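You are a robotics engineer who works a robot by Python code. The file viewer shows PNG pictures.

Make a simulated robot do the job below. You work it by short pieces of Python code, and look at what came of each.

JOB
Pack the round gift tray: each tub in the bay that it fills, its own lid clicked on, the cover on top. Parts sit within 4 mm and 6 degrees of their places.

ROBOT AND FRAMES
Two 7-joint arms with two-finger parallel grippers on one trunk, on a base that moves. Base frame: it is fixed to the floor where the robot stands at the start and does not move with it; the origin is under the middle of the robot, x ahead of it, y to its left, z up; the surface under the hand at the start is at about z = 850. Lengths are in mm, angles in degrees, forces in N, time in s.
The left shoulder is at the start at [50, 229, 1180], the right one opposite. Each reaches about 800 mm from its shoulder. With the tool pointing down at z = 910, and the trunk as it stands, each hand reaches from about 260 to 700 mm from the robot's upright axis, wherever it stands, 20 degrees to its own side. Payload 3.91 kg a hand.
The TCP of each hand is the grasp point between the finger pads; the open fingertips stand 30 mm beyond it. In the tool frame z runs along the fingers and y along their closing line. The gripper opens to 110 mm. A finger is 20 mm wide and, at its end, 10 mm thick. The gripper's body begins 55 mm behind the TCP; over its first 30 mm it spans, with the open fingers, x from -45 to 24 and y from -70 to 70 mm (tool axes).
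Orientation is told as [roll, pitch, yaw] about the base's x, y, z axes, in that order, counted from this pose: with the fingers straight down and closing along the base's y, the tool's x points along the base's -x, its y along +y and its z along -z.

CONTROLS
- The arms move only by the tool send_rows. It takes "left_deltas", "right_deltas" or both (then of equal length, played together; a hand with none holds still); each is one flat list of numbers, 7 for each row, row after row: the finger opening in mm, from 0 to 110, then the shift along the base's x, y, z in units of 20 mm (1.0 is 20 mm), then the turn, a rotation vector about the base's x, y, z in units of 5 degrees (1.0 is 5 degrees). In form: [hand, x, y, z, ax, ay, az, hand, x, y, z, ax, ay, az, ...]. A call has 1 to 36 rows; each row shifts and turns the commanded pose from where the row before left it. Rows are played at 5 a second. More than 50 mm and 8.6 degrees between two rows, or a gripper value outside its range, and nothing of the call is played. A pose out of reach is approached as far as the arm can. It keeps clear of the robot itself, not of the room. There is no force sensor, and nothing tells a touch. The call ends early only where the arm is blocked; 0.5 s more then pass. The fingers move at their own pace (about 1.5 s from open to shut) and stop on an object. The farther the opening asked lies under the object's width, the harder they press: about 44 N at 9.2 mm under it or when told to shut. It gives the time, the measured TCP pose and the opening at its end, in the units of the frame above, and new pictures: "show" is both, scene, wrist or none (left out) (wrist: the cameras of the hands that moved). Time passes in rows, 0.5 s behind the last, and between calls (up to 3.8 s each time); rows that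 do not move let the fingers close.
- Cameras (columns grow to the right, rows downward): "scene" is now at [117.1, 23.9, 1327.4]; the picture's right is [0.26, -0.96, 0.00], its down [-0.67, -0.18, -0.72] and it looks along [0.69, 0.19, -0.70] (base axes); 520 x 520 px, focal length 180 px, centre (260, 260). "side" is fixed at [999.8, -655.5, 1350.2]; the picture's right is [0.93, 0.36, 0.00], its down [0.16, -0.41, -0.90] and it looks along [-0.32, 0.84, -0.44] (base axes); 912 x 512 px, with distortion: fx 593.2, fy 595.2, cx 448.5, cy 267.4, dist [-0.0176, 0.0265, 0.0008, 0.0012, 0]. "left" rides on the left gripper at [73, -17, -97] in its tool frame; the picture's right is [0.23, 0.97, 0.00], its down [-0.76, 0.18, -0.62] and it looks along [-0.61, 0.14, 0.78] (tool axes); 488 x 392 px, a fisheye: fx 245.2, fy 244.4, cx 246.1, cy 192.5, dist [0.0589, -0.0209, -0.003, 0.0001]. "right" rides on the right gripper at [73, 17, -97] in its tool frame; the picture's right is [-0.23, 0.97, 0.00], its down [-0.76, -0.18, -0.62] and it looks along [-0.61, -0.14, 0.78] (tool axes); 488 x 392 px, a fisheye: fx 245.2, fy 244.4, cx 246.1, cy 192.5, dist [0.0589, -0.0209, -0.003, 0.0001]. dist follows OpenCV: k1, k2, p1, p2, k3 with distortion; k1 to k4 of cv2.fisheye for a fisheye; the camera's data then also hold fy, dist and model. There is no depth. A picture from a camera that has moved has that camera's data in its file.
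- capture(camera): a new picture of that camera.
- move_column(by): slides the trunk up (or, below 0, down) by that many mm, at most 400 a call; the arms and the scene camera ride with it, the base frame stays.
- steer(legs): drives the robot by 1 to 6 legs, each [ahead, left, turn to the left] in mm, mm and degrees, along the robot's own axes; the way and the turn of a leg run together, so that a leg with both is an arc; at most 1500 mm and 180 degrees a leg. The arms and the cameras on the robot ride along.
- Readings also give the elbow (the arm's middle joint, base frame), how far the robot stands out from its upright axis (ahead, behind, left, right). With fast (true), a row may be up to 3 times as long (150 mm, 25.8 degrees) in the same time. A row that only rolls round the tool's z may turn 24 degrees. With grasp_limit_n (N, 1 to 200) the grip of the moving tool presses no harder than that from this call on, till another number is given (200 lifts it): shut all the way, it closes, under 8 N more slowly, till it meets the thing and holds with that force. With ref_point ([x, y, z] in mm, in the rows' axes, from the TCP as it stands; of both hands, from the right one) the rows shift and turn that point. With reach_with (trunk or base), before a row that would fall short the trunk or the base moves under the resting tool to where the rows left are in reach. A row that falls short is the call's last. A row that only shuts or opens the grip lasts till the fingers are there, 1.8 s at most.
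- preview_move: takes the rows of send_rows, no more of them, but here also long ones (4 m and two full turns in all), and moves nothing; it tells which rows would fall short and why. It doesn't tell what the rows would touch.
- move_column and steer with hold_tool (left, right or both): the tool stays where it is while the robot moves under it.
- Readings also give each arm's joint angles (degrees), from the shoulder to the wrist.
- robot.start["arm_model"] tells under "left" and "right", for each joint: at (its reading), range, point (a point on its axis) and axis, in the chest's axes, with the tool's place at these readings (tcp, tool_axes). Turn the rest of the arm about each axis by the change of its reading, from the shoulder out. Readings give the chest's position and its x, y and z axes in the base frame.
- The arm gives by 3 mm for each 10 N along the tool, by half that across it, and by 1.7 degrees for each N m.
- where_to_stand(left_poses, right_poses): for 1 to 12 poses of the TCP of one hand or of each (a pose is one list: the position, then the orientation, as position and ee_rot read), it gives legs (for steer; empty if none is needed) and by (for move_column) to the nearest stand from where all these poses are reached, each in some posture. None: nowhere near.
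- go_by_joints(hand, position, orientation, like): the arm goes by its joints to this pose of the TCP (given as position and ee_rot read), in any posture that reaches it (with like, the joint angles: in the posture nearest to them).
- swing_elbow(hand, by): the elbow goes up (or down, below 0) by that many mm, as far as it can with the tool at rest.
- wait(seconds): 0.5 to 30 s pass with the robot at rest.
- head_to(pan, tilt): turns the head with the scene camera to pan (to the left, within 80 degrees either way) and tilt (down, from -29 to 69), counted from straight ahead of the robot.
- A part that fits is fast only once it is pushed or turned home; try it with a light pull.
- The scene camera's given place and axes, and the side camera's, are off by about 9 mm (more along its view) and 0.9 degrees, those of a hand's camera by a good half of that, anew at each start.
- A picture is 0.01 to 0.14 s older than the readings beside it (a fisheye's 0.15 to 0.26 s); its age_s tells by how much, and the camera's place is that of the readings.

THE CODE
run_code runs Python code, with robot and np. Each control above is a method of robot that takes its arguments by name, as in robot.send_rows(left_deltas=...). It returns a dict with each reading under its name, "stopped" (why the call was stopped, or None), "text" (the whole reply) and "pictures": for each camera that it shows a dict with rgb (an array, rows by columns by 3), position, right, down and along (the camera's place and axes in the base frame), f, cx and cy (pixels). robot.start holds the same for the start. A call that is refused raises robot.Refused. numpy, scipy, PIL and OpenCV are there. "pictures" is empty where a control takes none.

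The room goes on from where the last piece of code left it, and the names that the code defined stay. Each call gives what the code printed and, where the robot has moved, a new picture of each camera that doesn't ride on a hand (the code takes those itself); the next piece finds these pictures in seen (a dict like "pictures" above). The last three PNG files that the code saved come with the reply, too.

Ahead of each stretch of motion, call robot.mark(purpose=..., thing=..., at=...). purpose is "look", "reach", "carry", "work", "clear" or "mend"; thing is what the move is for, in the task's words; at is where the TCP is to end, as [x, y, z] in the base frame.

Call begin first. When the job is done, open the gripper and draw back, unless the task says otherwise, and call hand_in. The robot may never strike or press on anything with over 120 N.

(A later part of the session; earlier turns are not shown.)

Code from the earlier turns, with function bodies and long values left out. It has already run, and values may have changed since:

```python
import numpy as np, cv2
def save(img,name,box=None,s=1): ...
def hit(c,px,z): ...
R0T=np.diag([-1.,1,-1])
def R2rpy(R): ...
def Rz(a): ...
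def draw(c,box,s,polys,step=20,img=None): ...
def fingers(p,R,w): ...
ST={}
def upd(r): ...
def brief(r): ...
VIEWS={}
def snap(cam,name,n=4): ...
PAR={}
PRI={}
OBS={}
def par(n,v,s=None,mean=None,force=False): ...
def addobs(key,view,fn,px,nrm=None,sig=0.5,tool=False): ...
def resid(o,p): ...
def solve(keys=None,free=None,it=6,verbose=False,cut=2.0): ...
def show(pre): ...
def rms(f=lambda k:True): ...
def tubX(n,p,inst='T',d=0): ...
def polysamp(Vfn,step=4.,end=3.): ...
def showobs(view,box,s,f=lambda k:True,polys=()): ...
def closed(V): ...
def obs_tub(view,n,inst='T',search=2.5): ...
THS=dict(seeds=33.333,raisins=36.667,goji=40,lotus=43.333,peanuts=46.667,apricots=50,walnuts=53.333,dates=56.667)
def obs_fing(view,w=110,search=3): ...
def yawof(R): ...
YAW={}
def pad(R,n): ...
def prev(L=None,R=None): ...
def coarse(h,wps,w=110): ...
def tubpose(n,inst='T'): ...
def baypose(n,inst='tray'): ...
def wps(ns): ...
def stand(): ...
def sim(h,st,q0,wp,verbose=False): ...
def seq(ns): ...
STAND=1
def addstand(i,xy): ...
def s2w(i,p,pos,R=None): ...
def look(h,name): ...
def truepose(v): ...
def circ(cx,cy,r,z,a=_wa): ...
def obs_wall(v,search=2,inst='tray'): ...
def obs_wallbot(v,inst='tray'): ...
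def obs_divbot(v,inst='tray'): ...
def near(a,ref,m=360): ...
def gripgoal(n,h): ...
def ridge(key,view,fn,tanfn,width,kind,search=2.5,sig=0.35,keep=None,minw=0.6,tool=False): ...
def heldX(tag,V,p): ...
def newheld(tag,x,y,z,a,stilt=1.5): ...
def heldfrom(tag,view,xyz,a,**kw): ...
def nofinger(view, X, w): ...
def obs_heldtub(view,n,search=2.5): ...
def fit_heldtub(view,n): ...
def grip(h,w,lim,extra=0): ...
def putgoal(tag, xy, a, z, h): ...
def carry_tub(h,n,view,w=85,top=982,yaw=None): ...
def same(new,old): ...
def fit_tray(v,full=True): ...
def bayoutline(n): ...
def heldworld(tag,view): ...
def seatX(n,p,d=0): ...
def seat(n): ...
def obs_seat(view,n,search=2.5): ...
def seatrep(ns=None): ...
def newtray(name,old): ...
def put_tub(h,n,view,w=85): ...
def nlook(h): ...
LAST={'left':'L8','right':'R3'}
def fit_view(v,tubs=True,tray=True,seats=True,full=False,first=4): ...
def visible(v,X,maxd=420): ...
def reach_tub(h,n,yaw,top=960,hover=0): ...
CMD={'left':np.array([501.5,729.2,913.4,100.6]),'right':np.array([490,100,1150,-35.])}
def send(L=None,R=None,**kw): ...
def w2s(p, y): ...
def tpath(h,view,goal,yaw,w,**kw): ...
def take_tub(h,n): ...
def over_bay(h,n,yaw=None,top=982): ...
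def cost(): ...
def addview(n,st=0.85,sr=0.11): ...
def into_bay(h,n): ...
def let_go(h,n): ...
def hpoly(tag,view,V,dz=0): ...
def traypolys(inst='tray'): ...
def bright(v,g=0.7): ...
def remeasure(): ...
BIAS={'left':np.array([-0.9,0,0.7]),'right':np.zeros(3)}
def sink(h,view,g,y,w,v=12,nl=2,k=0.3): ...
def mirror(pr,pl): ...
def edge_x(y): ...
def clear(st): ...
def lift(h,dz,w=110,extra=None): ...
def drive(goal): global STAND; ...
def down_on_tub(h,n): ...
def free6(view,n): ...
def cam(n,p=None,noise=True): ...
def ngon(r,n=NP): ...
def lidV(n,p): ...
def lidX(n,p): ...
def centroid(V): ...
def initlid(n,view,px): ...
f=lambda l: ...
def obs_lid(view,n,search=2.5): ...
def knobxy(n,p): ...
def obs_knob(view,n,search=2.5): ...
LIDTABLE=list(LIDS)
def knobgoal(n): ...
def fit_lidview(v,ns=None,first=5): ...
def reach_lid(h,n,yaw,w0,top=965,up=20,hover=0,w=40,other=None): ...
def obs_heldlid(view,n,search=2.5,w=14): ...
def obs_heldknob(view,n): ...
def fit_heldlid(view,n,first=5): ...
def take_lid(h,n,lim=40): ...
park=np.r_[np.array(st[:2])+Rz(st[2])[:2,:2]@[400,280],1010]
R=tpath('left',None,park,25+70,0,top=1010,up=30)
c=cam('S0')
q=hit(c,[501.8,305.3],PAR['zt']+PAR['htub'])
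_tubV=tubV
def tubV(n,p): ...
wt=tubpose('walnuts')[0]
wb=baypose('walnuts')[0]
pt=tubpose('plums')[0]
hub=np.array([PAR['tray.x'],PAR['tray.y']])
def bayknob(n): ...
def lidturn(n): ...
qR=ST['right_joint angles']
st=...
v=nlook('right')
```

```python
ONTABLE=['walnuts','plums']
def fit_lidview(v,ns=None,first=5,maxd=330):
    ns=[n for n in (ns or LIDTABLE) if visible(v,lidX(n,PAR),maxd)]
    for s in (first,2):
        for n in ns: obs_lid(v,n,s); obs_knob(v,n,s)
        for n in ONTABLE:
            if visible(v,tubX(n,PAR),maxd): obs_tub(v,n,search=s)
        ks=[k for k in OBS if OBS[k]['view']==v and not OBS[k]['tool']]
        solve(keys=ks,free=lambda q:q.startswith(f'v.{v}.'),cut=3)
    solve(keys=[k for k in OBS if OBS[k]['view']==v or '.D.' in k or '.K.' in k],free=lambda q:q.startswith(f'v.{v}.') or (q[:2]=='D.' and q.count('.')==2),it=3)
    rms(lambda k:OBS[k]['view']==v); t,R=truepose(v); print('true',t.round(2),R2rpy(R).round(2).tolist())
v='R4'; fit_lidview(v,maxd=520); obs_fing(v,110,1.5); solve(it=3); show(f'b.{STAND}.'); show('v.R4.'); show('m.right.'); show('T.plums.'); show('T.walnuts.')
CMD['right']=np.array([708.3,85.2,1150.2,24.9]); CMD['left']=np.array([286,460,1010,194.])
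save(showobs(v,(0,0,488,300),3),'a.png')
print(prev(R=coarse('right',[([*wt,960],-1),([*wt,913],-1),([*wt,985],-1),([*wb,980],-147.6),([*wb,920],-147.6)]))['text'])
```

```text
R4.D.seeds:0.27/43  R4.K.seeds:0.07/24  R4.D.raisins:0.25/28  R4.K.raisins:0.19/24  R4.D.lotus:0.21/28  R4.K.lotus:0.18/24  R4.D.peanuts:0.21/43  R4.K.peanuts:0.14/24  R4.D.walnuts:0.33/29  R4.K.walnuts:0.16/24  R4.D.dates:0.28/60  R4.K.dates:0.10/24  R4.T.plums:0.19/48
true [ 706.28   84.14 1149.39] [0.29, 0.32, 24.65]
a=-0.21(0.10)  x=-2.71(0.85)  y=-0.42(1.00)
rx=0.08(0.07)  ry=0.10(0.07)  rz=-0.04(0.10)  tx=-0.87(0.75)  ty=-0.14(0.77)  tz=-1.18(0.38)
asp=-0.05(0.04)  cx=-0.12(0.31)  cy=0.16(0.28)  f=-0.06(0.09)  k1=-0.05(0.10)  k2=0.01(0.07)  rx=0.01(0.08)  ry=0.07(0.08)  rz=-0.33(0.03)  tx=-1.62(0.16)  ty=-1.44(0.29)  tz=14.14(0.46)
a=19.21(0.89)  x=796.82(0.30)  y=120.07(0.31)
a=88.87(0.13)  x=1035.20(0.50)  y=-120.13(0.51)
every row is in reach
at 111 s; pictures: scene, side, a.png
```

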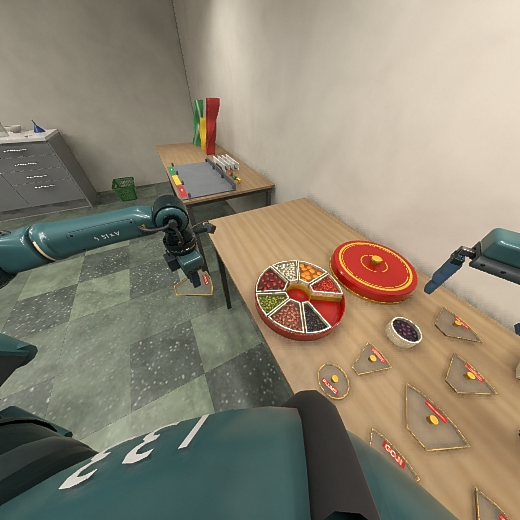

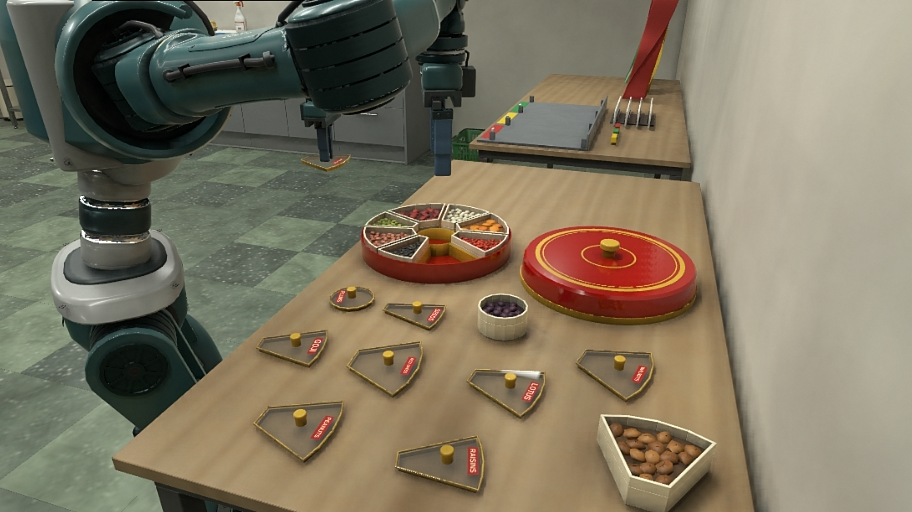

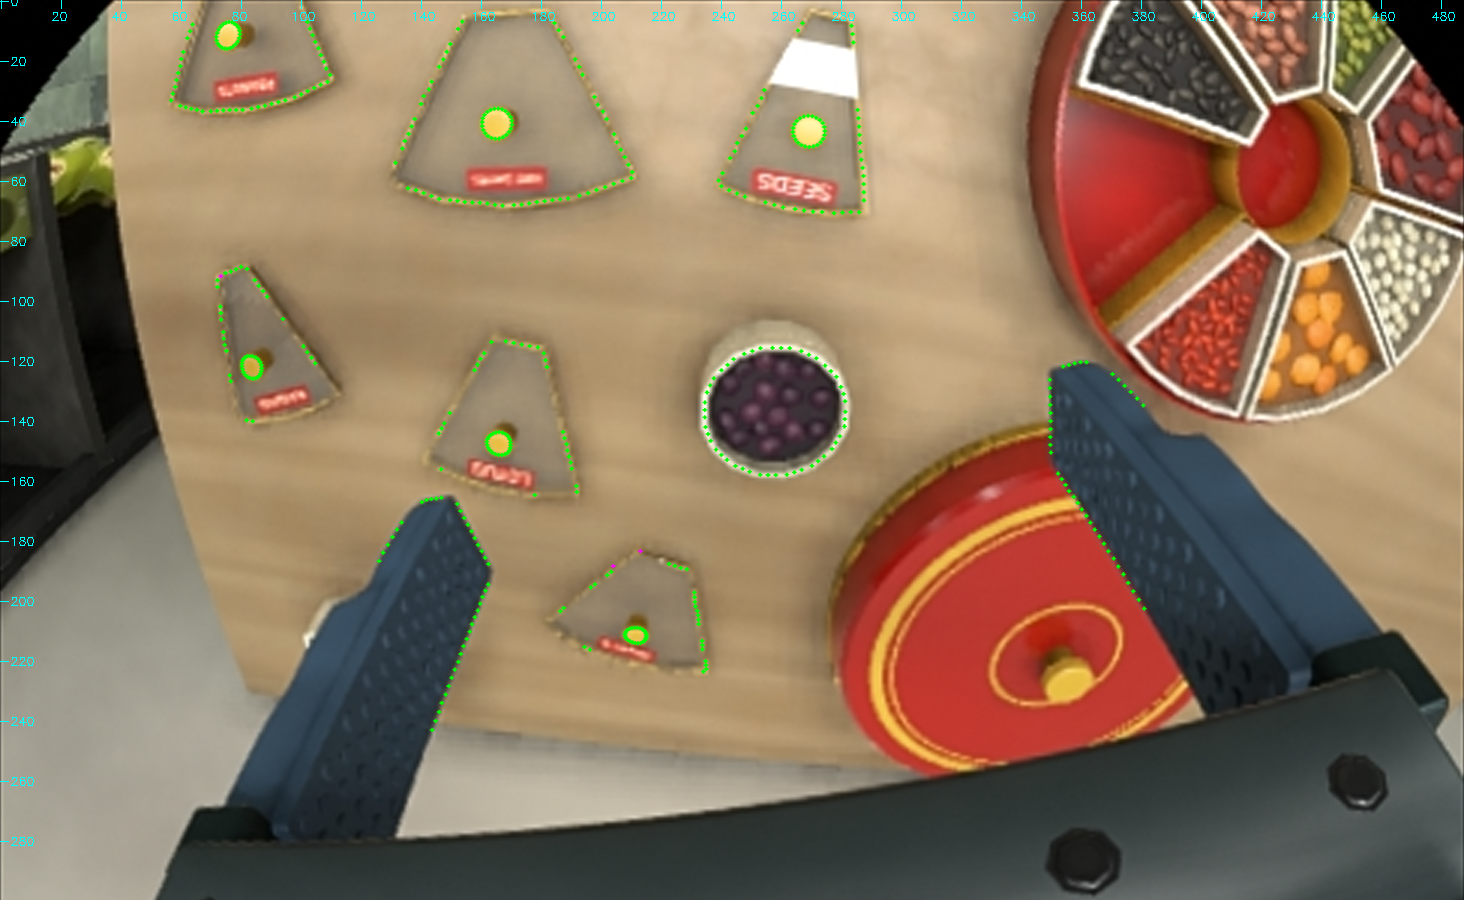

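```python
fit_view('R4',tubs=False)
YAW['right']=24.9
v=reach_tub('right','walnuts',-1,top=None,hover=42)
fit_lidview(v); obs_fing(v,110,1.5); solve(it=3); show('T.walnuts'); show('m.right.'); show(f'b.{STAND}.')
t,R=truepose(v); print(t-gripgoal('walnuts','right')[0], w2s(t,yawof(R)),CMD['right'])
save(showobs(v,(0,0,488,300),2.6),'a.png')
```

```text
R4.D.seeds:0.24/43  R4.K.seeds:0.08/24  R4.D.raisins:0.21/28  R4.K.raisins:0.18/24  R4.D.lotus:0.16/28  R4.K.lotus:0.18/24  R4.D.peanuts:0.19/43  R4.K.peanuts:0.15/24  R4.D.walnuts:0.31/29  R4.K.walnuts:0.13/24  R4.D.dates:0.24/60  R4.K.dates:0.10/24  R4.T.plums:0.14/48  R4.fing:0.12/82  R4.tray:0.43/32  R4.wall:0.34/13  R4.B.seeds:0.13/47
true [ 705.97   84.12 1149.59] [0.2, 0.24, 24.64]
13 [1035.2 -120.1  956. ] -1.1 every row is in reach
13 rows; t 113.7 stopped None base [240.6, -28.0, 49.9] chest [241.3, -25.5, 1244.6]
  left [285.7, 459.7, 1009.4] [0.0, -0.4, -166.1] w 14.1 q [65.8, 63.4, -70.2, 116.1, -100.4, 93.1, 14.5] elb [-13.5, 444.2, 1188.7]
  right [1038.8, -119.6, 954.1] [-0.1, 0.4, -0.9] w 109.9 q [81.1, 62.2, -104.4, 30.8, -72.7, 75.6, -162.4] elb [757.4, -184.4, 1215.3]
R5 tcp [1039.8 -117.5  955.2] [-0.09, 0.33, -0.84]
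R5.T.walnuts:0.14/80
true [1035.83 -118.42  955.51] [-0.02, 0.36, -0.9]
off (tool x,y,z) [ 0.6  1.7 41.5] 0.41
R5.T.walnuts:0.16/80  R5.D.walnuts:0.15/34  R5.K.walnuts:0.26/22
true [1035.82 -118.19  955.49] [-0.18, 0.37, -0.71]
.a=88.86(0.08)  .x=1035.24(0.47)  .y=-120.19(0.48)
asp=-0.06(0.04)  cx=-0.06(0.31)  cy=0.26(0.26)  f=-0.07(0.09)  k1=-0.05(0.10)  k2=0.02(0.07)  rx=0.03(0.07)  ry=0.06(0.08)  rz=-0.32(0.03)  tx=-1.59(0.14)  ty=-1.43(0.29)  tz=14.16(0.45)
a=-0.03(0.07)  x=-3.18(0.67)  y=-0.84(0.89)
[ 0.61433864  1.9408036  41.50927847] (array([1039.09557154, -116.92713393,  955.44869172]), np.float64(-0.64263252991807)) [ 1.03823315e+03 -1.16772598e+02  9.56001283e+02 -9.28943133e-01]
at 114 s; pictures: scene, side, a.png
```

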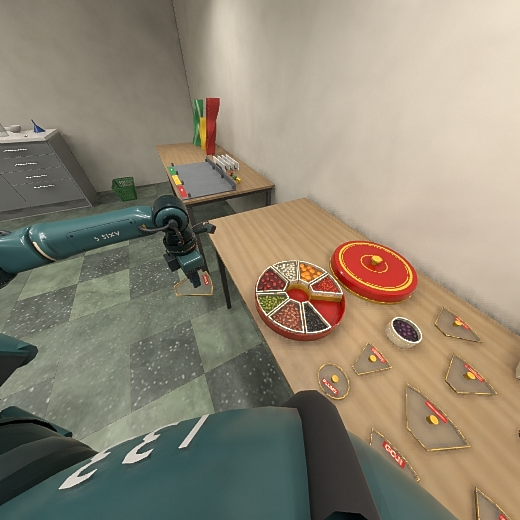

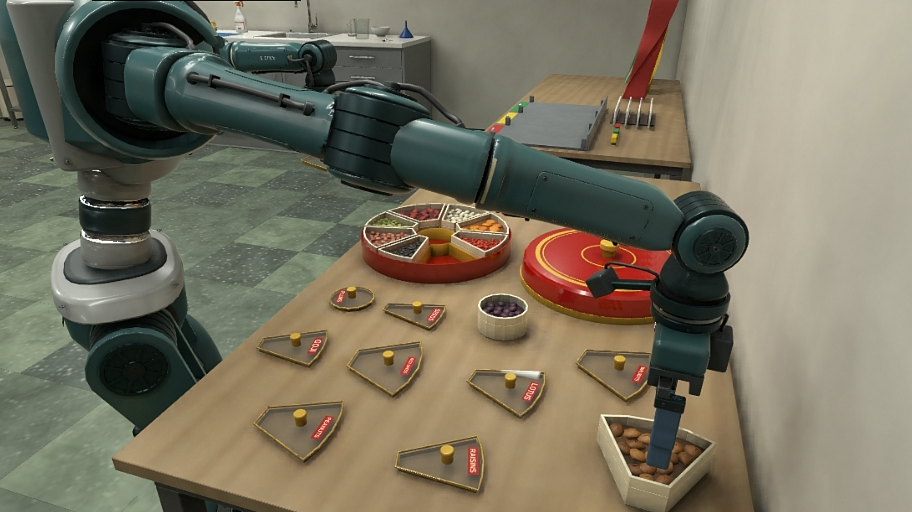

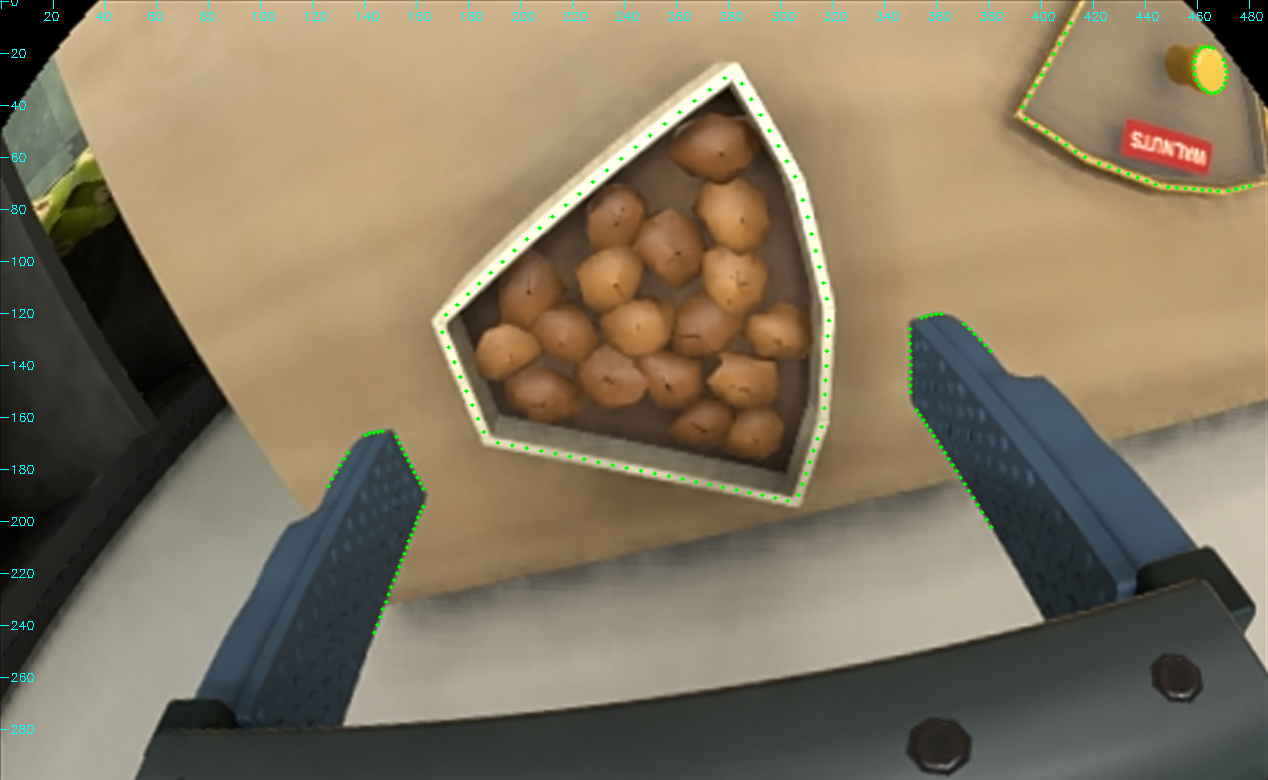

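```python
BIAS['right']=np.array([0.3,0,-0.3])
d=down_on_tub('right','walnuts')
assert abs(d[0])<4 and abs(d[1])<3.5 and abs(d[2])<2
take_tub('right','walnuts'); over_bay('right','walnuts',yaw=-147,top=985)
```

```text
lag [ 0.9 -0.2 -0.6] 0.29 sink [ -0.44  -1.99 -41.59] -0.38 tilt [ 0.16 -0.35 -0.  ]
5 rows; t 115.0 stopped None base [240.6, -28.0, 49.9] chest [241.3, -25.6, 1244.6]
  left [285.7, 459.6, 1009.4] [0.0, -0.4, -166.1] w 14.1 q [65.8, 63.4, -70.2, 116.1, -100.4, 93.1, 14.5] elb [-13.5, 444.2, 1188.7]
  right [1037.6, -119.0, 914.1] [-0.3, 0.3, -1.5] w 109.9 q [73.5, 57.6, -102.4, 22.9, -68.8, 72.1, -165.7] elb [752.9, -164.6, 1190.8]
R6 tcp [1037.6 -118.2  913.8] [-0.19, 0.27, -1.45]
R6.T.walnuts:0.16/78
true [1036.87 -119.3   916.43] [-0.24, 0.16, -1.49]
off (tool x,y,z) [1.6 0.9 2.5] -0.36
Traceback (most recent call last):
  File "code62", line 4, in <module>
    assert abs(d[0])<4 and abs(d[1])<3.5 and abs(d[2])<2
           ^^^^^^^^^^^^^^^^^^^^^^^^^^^^^^^^^^^^^^^^^^^^^
AssertionError
at 115 s; pictures: scene, side
```

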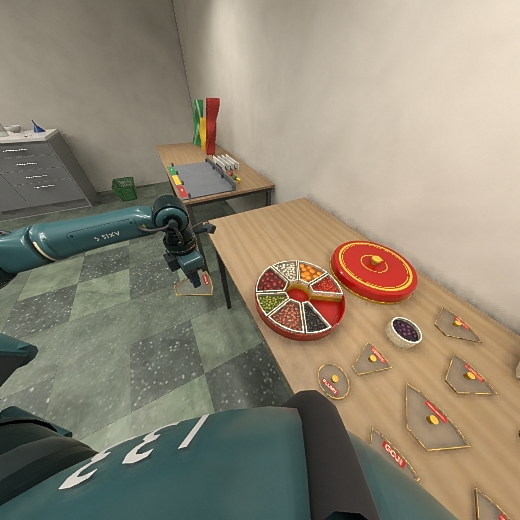

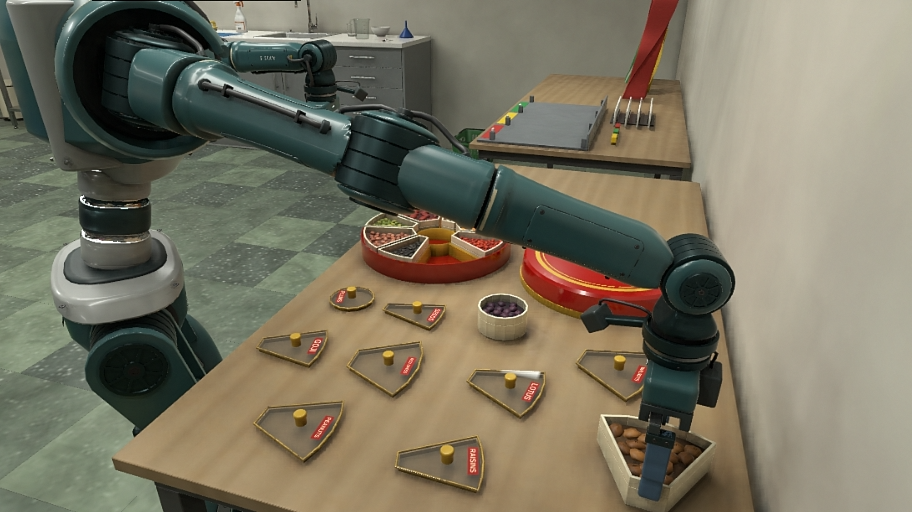

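```python
v=nlook('right'); fit_view(v); g,y=gripgoal('walnuts','right'); t,R=truepose(v); print((Rz(-y)@(t-g)).round(1))
print([(k,PAR[f'v.{k}.tz'].__round__(1)) for k in('R4','R5','R6','R7')])
save(showobs(v,(100,0,400,260),4,polys=[(closed(tubX('walnuts',PAR)),(0,255,255))]),'a.png')
S=snap('side','S3'); S['stand']=1
t,R=truepose(v); save(draw(cam('S3'),(590,380,730,512),8,[(q,(255,255,0)) for q in fingers(t,R,110)]+[(closed(tubX('walnuts',PAR)),(0,255,255))]),'b.png')
```

```text
R7 tcp [1037.6 -118.2  913.8] [-0.19, 0.27, -1.45]
R7.T.walnuts:0.16/78
true [1036.85 -119.3   916.45] [-0.24, 0.15, -1.48]
[1.6 0.9 2.5]
[('R4', np.float64(-1.3)), ('R5', np.float64(0.2)), ('R6', np.float64(2.5)), ('R7', np.float64(2.5))]
at 115 s; pictures: a.png, b.png
```

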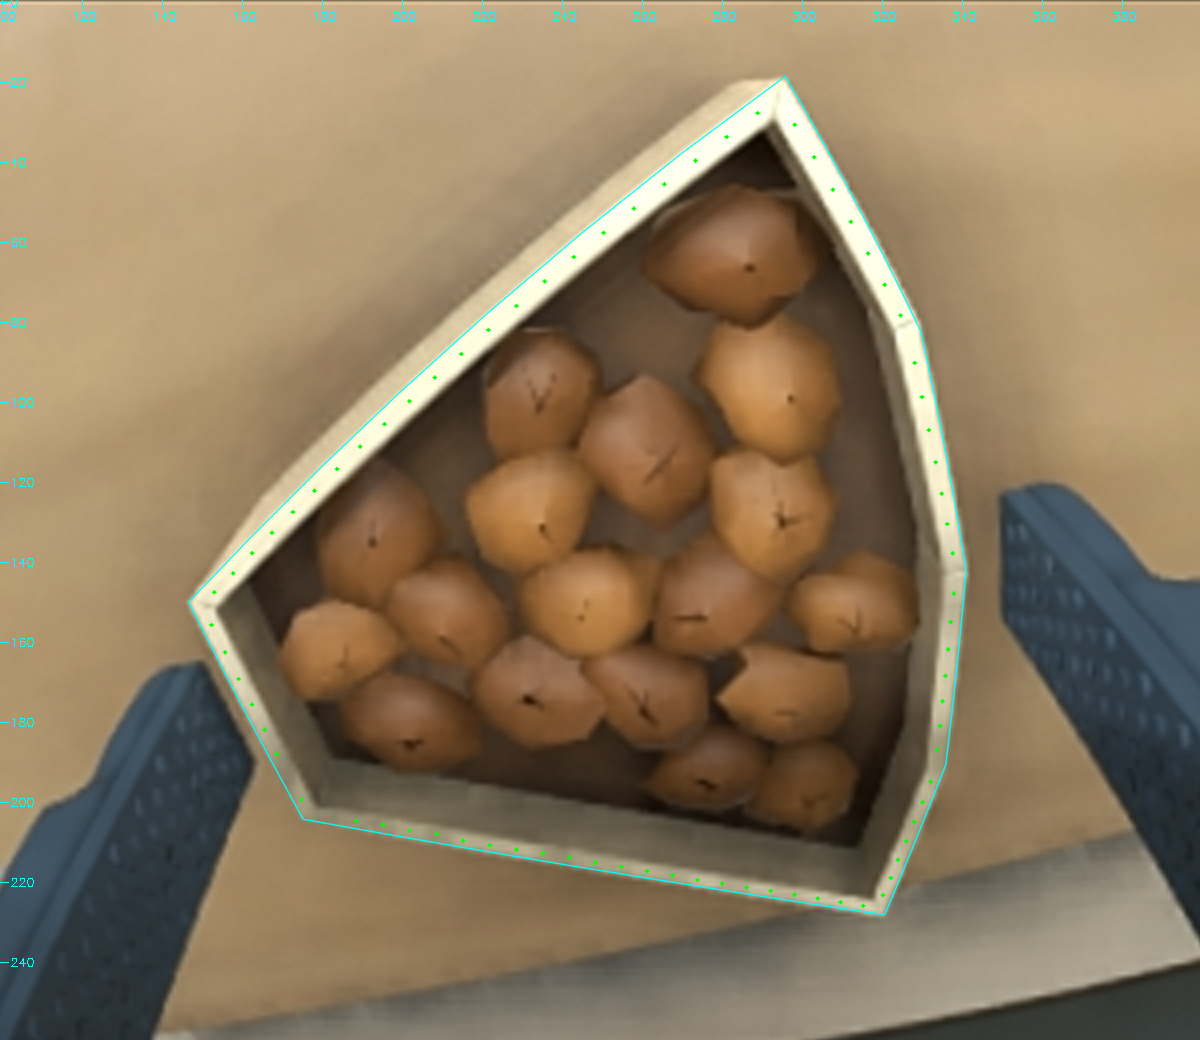

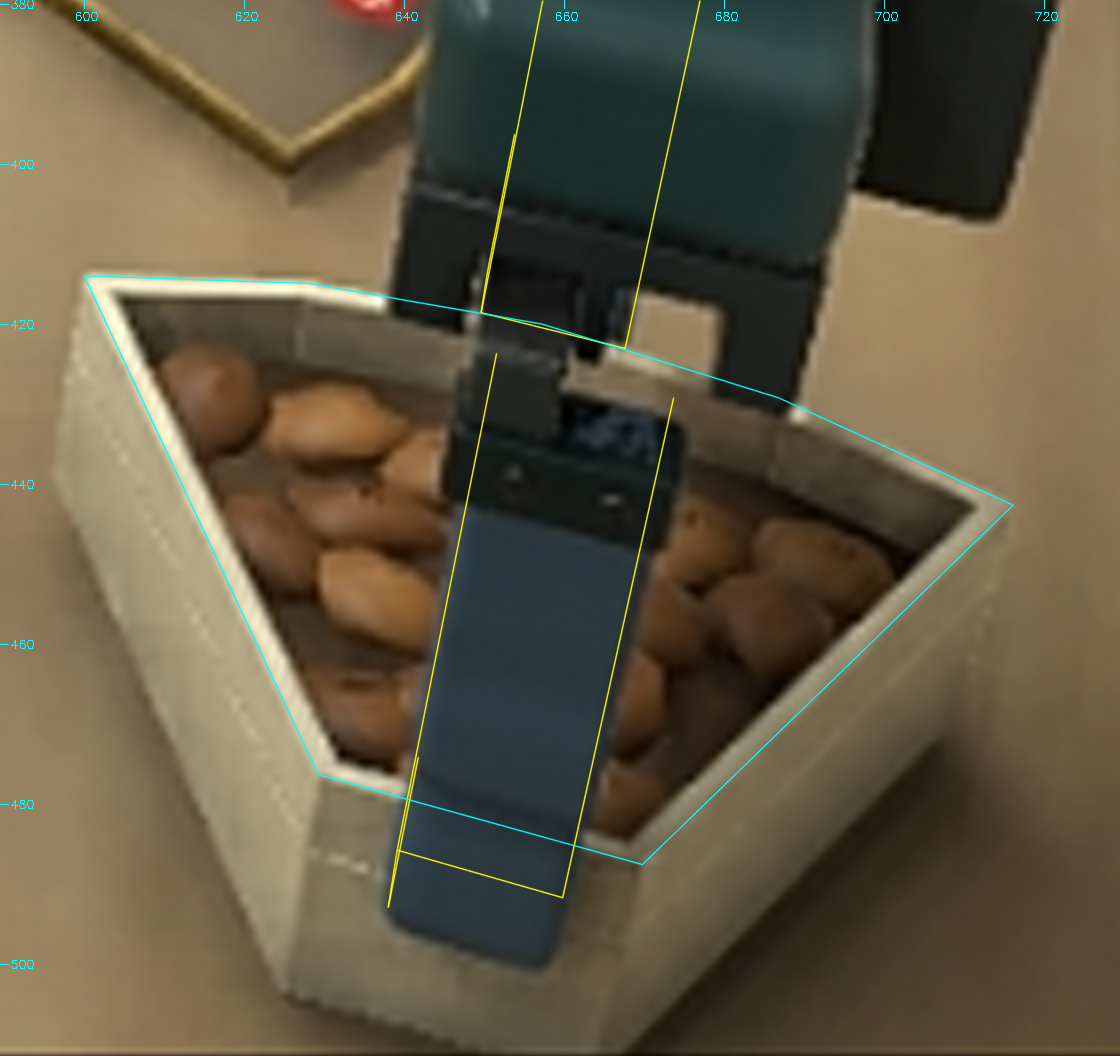

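```python
v=LAST['right']; heldfrom('Twalnuts',v,[*tubpose('walnuts')[0],PAR['zt']+PAR['htub']],tubpose('walnuts')[1]); PAR['H.Twalnuts.y']=0; PAR['H.Twalnuts.z']+=2
r=send(R=np.array([[110,-0.05,0,-0.1,0,0,0.],[85,0,0,0,0,0,0]]),grasp_limit_n=20); assert 96<r['right_width']<102
ONTABLE.remove('walnuts'); v2=nlook('right'); same(v2,v); fit_heldtub(v2,'walnuts')
assert PAR['H.Twalnuts.z']>-24.3
over_bay('right','walnuts',yaw=-147,top=985)
```

```text
2 rows; t 116.1 stopped None base [240.6, -28.0, 49.9] chest [241.3, -25.6, 1244.6]
  left [285.7, 459.6, 1009.4] [0.0, -0.4, -166.1] w 14.1 q [65.8, 63.4, -70.2, 116.1, -100.4, 93.1, 14.5] elb [-13.5, 444.2, 1188.7]
  right [1036.0, -118.6, 911.4] [-0.3, 0.2, -1.5] w 100.2 q [73.4, 57.9, -102.5, 23.7, -68.9, 71.8, -165.3] elb [755.4, -167.1, 1190.5]
R8 tcp [1037.2 -118.1  911.9] [-0.22, 0.22, -1.51]
77 R8.H.walnuts:0.20/77
a=90.29(0.08)  rx=0.29(0.31)  ry=-0.10(0.30)  x=-0.61(0.05)  y=-0.07(0.11)  z=-19.35(0.17)
25 [639.5 278.8 964. ] -147.9 every row is in reach
25 rows; t 121.5 stopped None base [240.6, -28.0, 49.9] chest [242.1, -25.2, 1247.9]
  left [285.9, 459.6, 1009.4] [0.0, -0.4, -166.2] w 14.1 q [66.3, 63.5, -71.2, 116.0, -100.4, 92.5, 14.6] elb [-10.6, 446.1, 1191.4]
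  right [641.7, 278.5, 963.5] [-0.4, -0.2, -147.6] w 100.1 q [90.1, 26.9, -107.4, 88.2, -89.1, 72.5, 78.7] elb [728.6, 4.1, 1242.4]
R9 tcp [643.2 277.4 963.8] [-0.23, -0.19, -147.59]
76 R9.H.walnuts:0.14/76
a=90.31(0.08)  rx=0.32(0.29)  ry=-0.05(0.30)  x=-0.44(0.05)  y=-0.12(0.10)  z=-19.44(0.17)
R9.H.walnuts:0.16/76  R9.tray:0.34/20  R9.T.plums:0.17/13  R9.B.lotus:0.24/53  R9.B.goji:0.12/46  R9.B.apricots:0.26/54  R9.B.seeds:0.18/17  R9.B.dates:0.16/83  R9.B.raisins:0.14/37  R9.B.peanuts:0.24/53
true [641.71 279.05 967.81] [-0.14, -0.16, -147.74]
  lotus: out -1.4 side -1.1 turn -0.0;  goji: out -1.7 side -0.2 turn 0.3;  apricots: out -0.5 side 0.9 turn 0.1;  seeds: out -0.6 side 1.1 turn -0.2;  dates: out 0.3 side -0.6 turn 0.2;  raisins: out -0.4 side 0.8 turn -0.1;  peanuts: out -2.0 side 0.1 turn 0.1; hseat 4.76
cmd [ 642.5  279.9  964.  -147.9] held at [array([642. , 279.4, 948.4]), np.float64(-57.4)] bay [array([639.9, 279.3]), np.float64(302.4)]
at 121 s; pictures: scene, side, a.png
```

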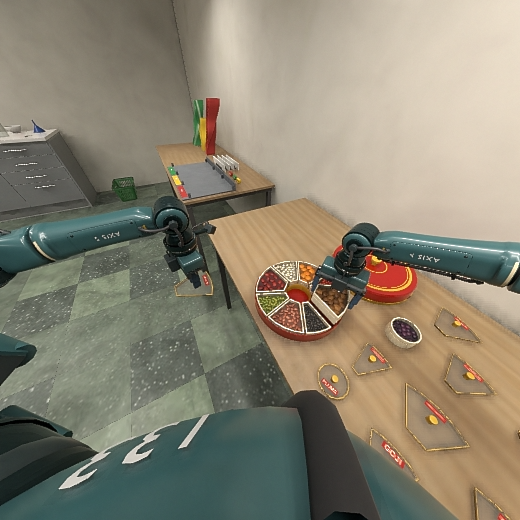

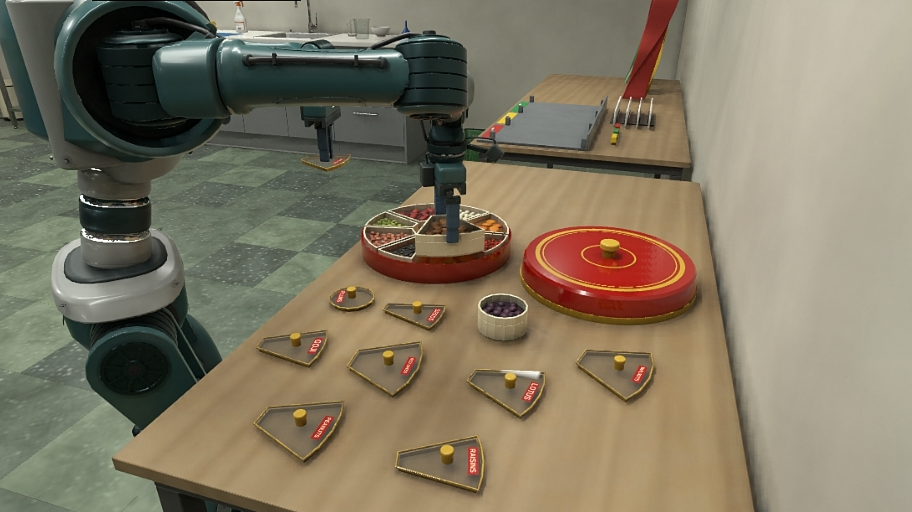

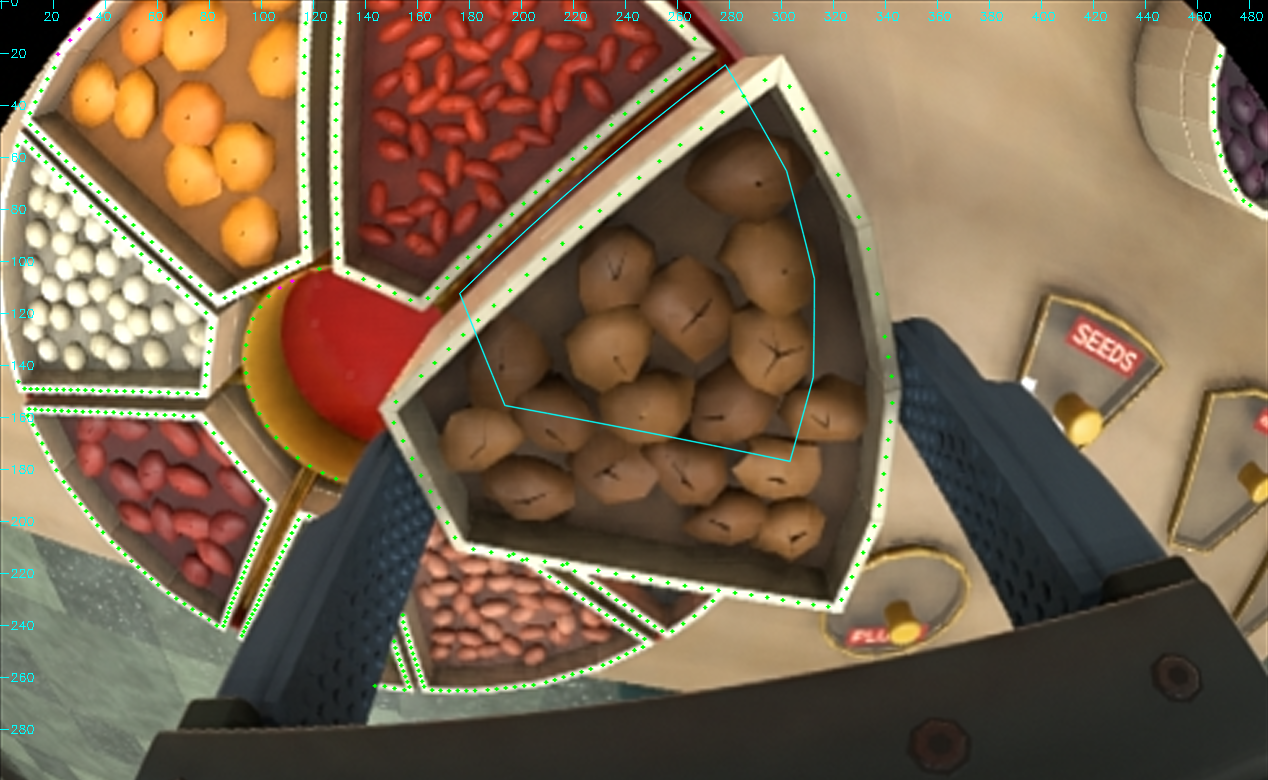

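```python
for v in ('R7','R8','R9'): free6(v,'walnuts')
obs_heldtub('R9','walnuts')
print(PAR['zt'],PAR['htub'],PAR['hseat']); show('m.right.'); show('F.'); show('b.3')
for v in ('R0','R1','R2','R3','R4','R5','R6','R9'): show(f'v.{v}.')
S=snap('side','S4'); S['stand']=1
t,R=truepose('R9'); V=tubV('walnuts',PAR)
save(draw(cam('S4'),(400,190,500,280),12,[(hpoly('Twalnuts','R9',V),(0,255,255)),(hpoly('Twalnuts','R9',V,-PAR['htub']),(0,255,0))]+[(q,(255,255,0)) for q in fingers(t,R,100)]),'b.png')
```

```text
76 R7.H.walnuts:0.14/76
a=90.39(0.08)  rx=0.45(0.34)  ry=-0.07(0.35)  x=-1.49(0.06)  y=-0.89(0.11)  z=-25.04(0.20)
77 R8.H.walnuts:0.20/77
a=90.30(0.08)  rx=0.28(0.32)  ry=-0.11(0.32)  x=-0.59(0.06)  y=-0.07(0.11)  z=-19.41(0.18)
76 R9.H.walnuts:0.14/76
a=90.31(0.08)  rx=0.32(0.30)  ry=-0.05(0.31)  x=-0.43(0.05)  y=-0.14(0.11)  z=-19.49(0.18)
850.3137082196639 40.69686617176344 4.755504534365404
asp=-0.07(0.03)  cx=-0.24(0.28)  cy=0.23(0.23)  f=-0.07(0.08)  k1=-0.08(0.09)  k2=0.04(0.06)  rx=0.00(0.06)  ry=0.09(0.07)  rz=-0.32(0.03)  tx=-1.64(0.12)  ty=-1.39(0.28)  tz=14.24(0.44)
t=9.26(0.08)  x=9.74(0.04)  y=0.84(0.12)  z=30.06(0.39)
.a=-0.07(0.06)  .x=-2.06(0.50)  .y=0.32(0.71)
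rx=-0.08(0.06)  ry=0.02(0.06)  rz=0.01(0.08)  tx=0.26(0.69)  ty=-0.37(0.67)  tz=-0.32(0.50)
rx=-0.16(0.05)  ry=0.02(0.06)  rz=0.01(0.04)  tx=-0.62(0.41)  ty=0.01(0.34)  tz=-1.68(0.31)
rx=0.07(0.04)  ry=0.02(0.06)  rz=-0.03(0.04)  tx=-0.97(0.47)  ty=0.07(0.37)  tz=-0.33(0.39)
rx=0.06(0.06)  ry=0.05(0.07)  rz=0.04(0.05)  tx=0.21(0.48)  ty=1.14(0.46)  tz=-0.09(0.36)
rx=0.03(0.05)  ry=0.08(0.06)  rz=-0.18(0.05)  tx=-1.34(0.50)  ty=-1.44(0.47)  tz=-1.73(0.28)
rx=-0.11(0.07)  ry=0.05(0.09)  rz=0.21(0.06)  tx=-1.84(0.45)  ty=0.09(0.46)  tz=-0.11(0.24)
rx=-0.05(0.09)  ry=-0.08(0.09)  rz=-0.01(0.07)  tx=1.20(0.44)  ty=-0.19(0.45)  tz=2.15(0.25)
rx=-0.06(0.05)  ry=-0.07(0.05)  rz=-0.09(0.05)  tx=0.15(0.52)  ty=1.84(0.48)  tz=4.05(0.20)
at 121 s; pictures: b.png
```

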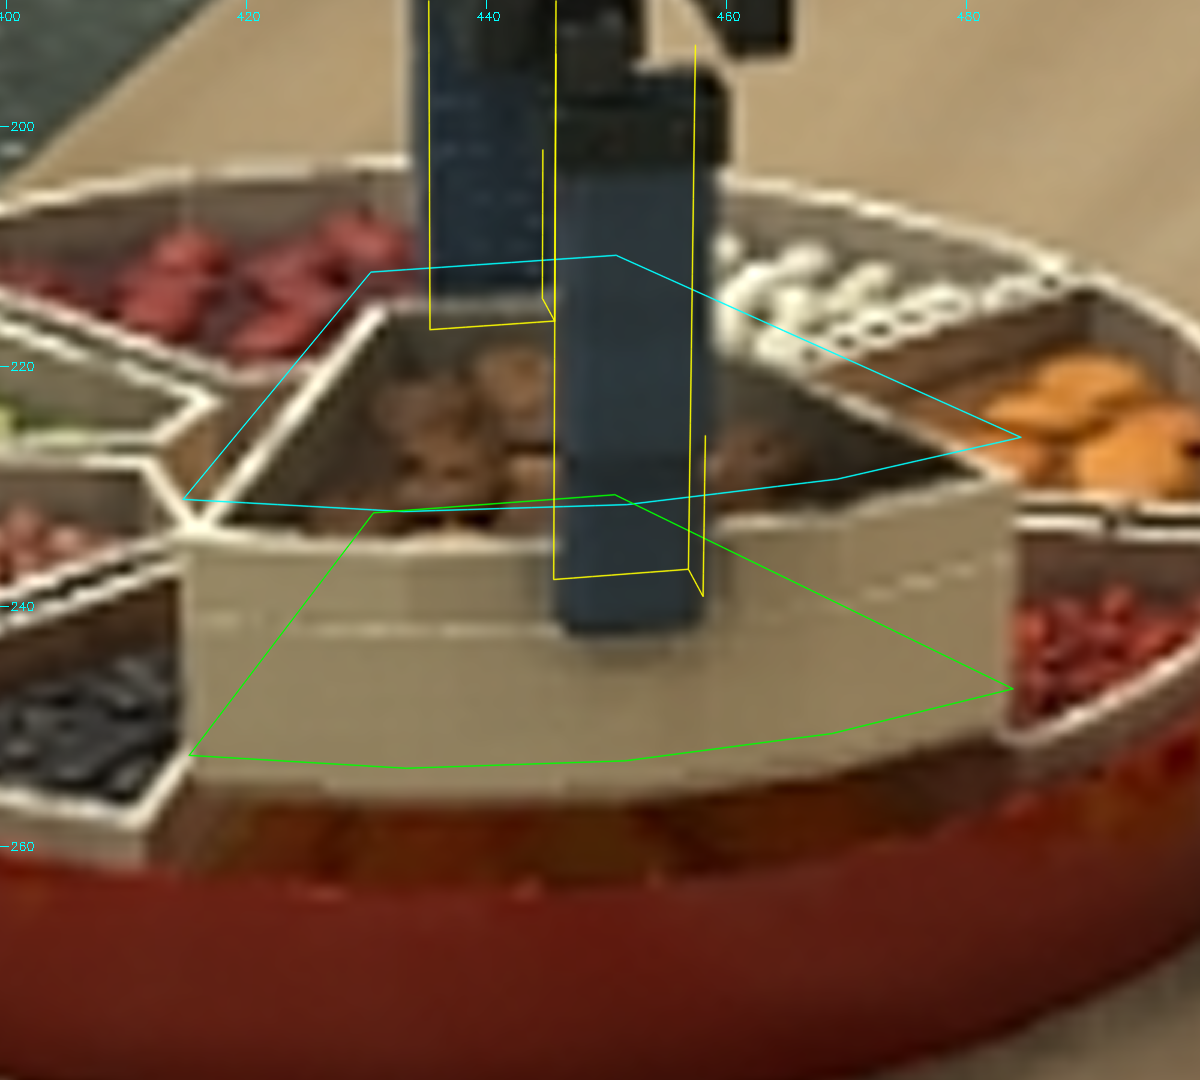

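```python
print(VIEWS['R9']['age_s'],VIEWS['L39']['age_s'])
r=upd(robot.wait(seconds=0.5)); brief(r)
v=nlook('right'); fit_heldtub(v,'walnuts'); fit_view(v); show(f'v.{v}.')
STALE='L3 L5 L6 L7 L9 L11 L12 L14 L16 L17 L19 L21 L22 L24 L26 L27 L29 L31 L32 L33 L36 L37 L39 L40 L43 L45 R3 R5 R6 R7 R9'.split()
for s in STALE:
    for a in 'xyz': PRI[f'v.{s}.t{a}']=(0,3.0 if a=='z' else 1.5); PRI[f'v.{s}.r{a}']=(0,0.25)
solve(it=4)
for q in('m.left.','m.right.','tray.','zt','h','S.','F.','b.'): show(q)
print([(v,round(PAR[f'v.{v}.tz'],1)) for v in VIEWS if v[0] in 'LR' and any(OBS[k]['view']==v and not OBS[k]['tool'] for k in OBS)])
seatrep(); v=LAST['right']; print(truepose(v)[0],CMD['right'],heldworld('Twalnuts',v),baypose('walnuts'))
```

```text
0.234 0.202
t 122.0 stopped None base [240.6, -28.0, 49.9] chest [242.0, -25.2, 1247.9]
  left [285.7, 459.7, 1009.4] [0.0, -0.4, -166.1] w 14.1 q [66.3, 63.5, -71.2, 116.0, -100.4, 92.5, 14.6] elb [-10.6, 446.1, 1191.4]
  right [641.7, 278.3, 963.7] [-0.4, -0.1, -147.5] w 100.1 q [90.1, 27.0, -107.3, 88.3, -89.1, 72.5, 78.7] elb [728.6, 5.9, 1241.1]
R10 tcp [643.1 277.2 964.1] [-0.24, -0.18, -147.52]
78 R10.H.walnuts:0.13/78
a=90.31(0.08)  rx=0.37(0.29)  ry=-0.06(0.30)  x=-0.41(0.05)  y=-0.15(0.11)  z=-19.48(0.17)
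R10.H.walnuts:0.13/78  R10.tray:0.48/23  R10.T.plums:0.29/11  R10.B.lotus:0.23/46  R10.B.goji:0.14/46  R10.B.apricots:0.36/52  R10.B.seeds:0.22/21  R10.B.dates:0.16/83  R10.B.raisins:0.12/36  R10.B.peanuts:0.25/56
true [641.47 278.9  962.44] [-0.2, -0.08, -147.59]
rx=0.02(0.03)  ry=-0.10(0.03)  rz=-0.00(0.02)  tx=-0.11(0.10)  ty=1.81(0.11)  tz=-1.54(0.08)
asp=-0.01(0.03)  cx=-0.10(0.19)  cy=0.30(0.13)  f=0.02(0.07)  k1=-0.21(0.08)  k2=0.00(0.06)  rx=-0.02(0.05)  ry=-0.42(0.05)  rz=-0.25(0.03)  tx=-2.10(0.10)  ty=6.17(0.28)  tz=-1.02(0.50)
asp=-0.08(0.03)  cx=-0.31(0.27)  cy=0.03(0.22)  f=-0.07(0.08)  k1=-0.12(0.09)  k2=0.04(0.06)  rx=-0.02(0.06)  ry=0.09(0.07)  rz=-0.33(0.03)  tx=-1.66(0.13)  ty=-1.48(0.28)  tz=14.16(0.48)
a=9.07(0.04)  rhub=41.22(0.04)  rout=149.35(0.22)  rwall=148.24(0.12)  x=588.69(0.22)  y=360.12(0.22)
zt=851.42(0.65)
div=28.47(0.30)  floor=3.40(0.36)  knob=22.63(0.29)  lid=7.34(0.29)  seat=4.68(0.09)  tub=40.71(0.30)  wall=38.38(0.30)
Ro=145.52(0.16)  g=2.95(0.04)  ri=45.64(0.12)
t=9.27(0.08)  x=9.75(0.04)  y=0.90(0.14)  z=30.07(0.39)
0.a=-0.04(0.08)  0.x=0.33(0.82)  0.y=1.61(0.89)  1.a=0.00(0.00)  1.x=0.00(0.00)  1.y=0.00(0.00)  2.a=-0.01(0.05)  2.x=-0.23(0.46)  2.y=-0.25(0.56)  3.a=-0.06(0.07)  3.x=-2.19(0.58)  3.y=0.75(0.74)
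[('L0', np.float64(0.1)), ('R0', np.float64(0.2)), ('L1', np.float64(0.4)), ('R1', np.float64(-1.1)), ('L2', np.float64(1.0)), ('R2', np.float64(0.2)), ('L3', np.float64(-1.4)), ('R3', np.float64(0.7)), ('L5', np.float64(2.4)), ('L6', np.float64(1.9)), ('L7', np.float64(0.9)), ('L8', np.float64(0.8)), ('L9', np.float64(0.5)), ('L11', np.float64(2.7)), ('L12', np.float64(1.4)), ('L13', np.float64(-0.7)), ('L14', np.float64(-0.6)), ('L16', np.float64(1.4)), ('L17', np.float64(0.8)), ('L18', np.float64(-0.6)), ('L19', np.float64(0.4)), ('L21', np.float64(0.3)), ('L22', np.float64(1.1)), ('L23', np.float64(-0.7)), ('L24', np.float64(0.7)), ('L26', np.float64(1.9)), ('L27', np.float64(1.0)), ('L28', np.float64(-0.7)), ('L29', np.float64(4.3)), ('L31', np.float64(-0.1)), ('L32', np.float64(-0.1)), ('L33', np.float64(1.6)), ('L34', np.float64(-0.1)), ('L35', np.float64(-0.4)), ('L36', np.float64(0.7)), ('L37', np.float64(0.8)), ('L39', np.float64(1.2)), ('L40', np.float64(2.2)), ('L41', np.float64(0.2)), ('L42', np.float64(0.2)), ('L43', np.float64(0.3)), ('L45', np.float64(-1.1)), ('R4', np.float64(-1.0)), ('R5', np.float64(0.8)), ('R6', np.float64(3.2)), ('R7', np.float64(3.2)), ('R9', np.float64(5.0)), ('R10', np.float64(-0.6))]
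  lotus: out -1.3 side -1.1 turn -0.0;  goji: out -1.7 side -0.2 turn 0.3;  apricots: out -0.5 side 1.0 turn 0.1;  seeds: out -0.6 side 1.1 turn -0.2;  dates: out 0.3 side -0.6 turn 0.2;  raisins: out -0.3 side 0.8 turn -0.1;  peanuts: out -2.0 side 0.1 turn 0.1; hseat 4.68
[641.36286449 279.03432322 963.31809341] [ 642.48724585  279.9016342   963.95562095 -147.87982534] (array([641.68186061, 279.45268826, 943.94490973]), np.float64(-57.268460934826365)) (array([639.90151119, 279.42228712]), np.float64(302.4013744758768))
at 122 s; pictures: scene, side
```

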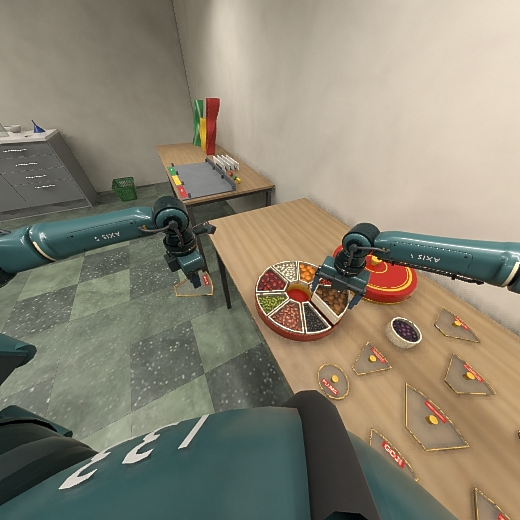

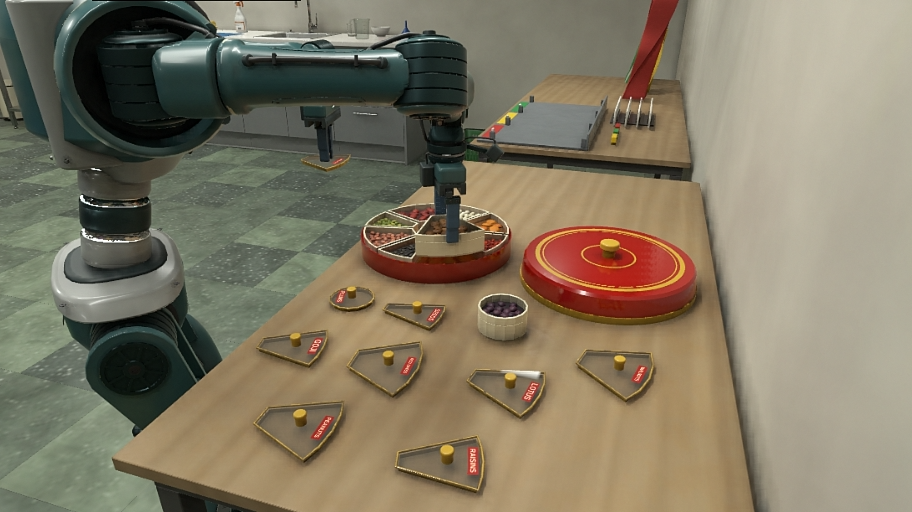

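```python
_send2=send
def send(L=None,R=None,hold=0,**kw):
    n=max(len(x) for x in (L,R) if x is not None)+hold
    return _send2(None if L is None else pad(L,n),None if R is None else pad(R,n),**kw)
WALLTOP=PAR['zt']+PAR['hwall']
def put_tub(h,n,view,w=85):
    b,a=baypose(n); g,y=putgoal('T'+n,b,a,PAR['zt']+PAR['htub']+PAR['hseat']+0.3,h)
    g[2]=max(g[2],WALLTOP+30+0.8); print('goal',g.round(1),'drop',round(g[2]+PAR[f'H.T{n}.z']-(PAR['zt']+PAR['htub']+PAR['hseat']),1))
    return send(**{h[0].upper():sink(h,view,g,y,w,k=0.7)},hold=1)
d=into_bay('right','walnuts')
```

```text
goal [639.5 279.  920.6] drop 4.4
lag [ 0.7 -1.2 -0.6] 0.37 sink [ -1.71  -0.34 -42.82] -0.22 tilt [-0.12 -0.16  0.  ]
7 rows; t 123.5 stopped None base [240.6, -28.0, 49.9] chest [241.9, -26.1, 1239.7]
  left [285.8, 459.6, 1009.8] [0.0, -0.4, -166.1] w 14.1 q [67.1, 63.5, -70.7, 116.3, -99.6, 93.5, 14.7] elb [-13.9, 443.7, 1187.5]
  right [639.9, 278.5, 920.0] [-0.1, 0.0, -148.0] w 100.1 q [87.8, 25.1, -110.8, 86.1, -90.6, 68.1, 79.4] elb [725.7, 11.2, 1222.2]
R11 tcp [640.3 279.1 920.5] [-0.06, 0.06, -147.96]
80 R11.H.walnuts:0.26/80
a=90.23(0.08)  rx=-0.09(0.31)  ry=-0.58(0.31)  x=-0.55(0.06)  y=0.01(0.11)  z=-19.45(0.17)
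R11.H.walnuts:0.26/80  R11.tray:0.35/19  R11.B.lotus:0.22/26  R11.B.goji:0.06/44  R11.B.apricots:0.08/31  R11.B.seeds:0.39/51  R11.B.dates:0.16/63  R11.B.raisins:0.37/21  R11.B.peanuts:0.23/20
true [639.27 279.32 923.22] [0.02, 0.01, -147.93]
cmd [ 640.8  279.6  921.1 -148.1] out/side/up [-0.2 -0.   7. ] turn -0.09
at 124 s; pictures: scene, side, a.png
```

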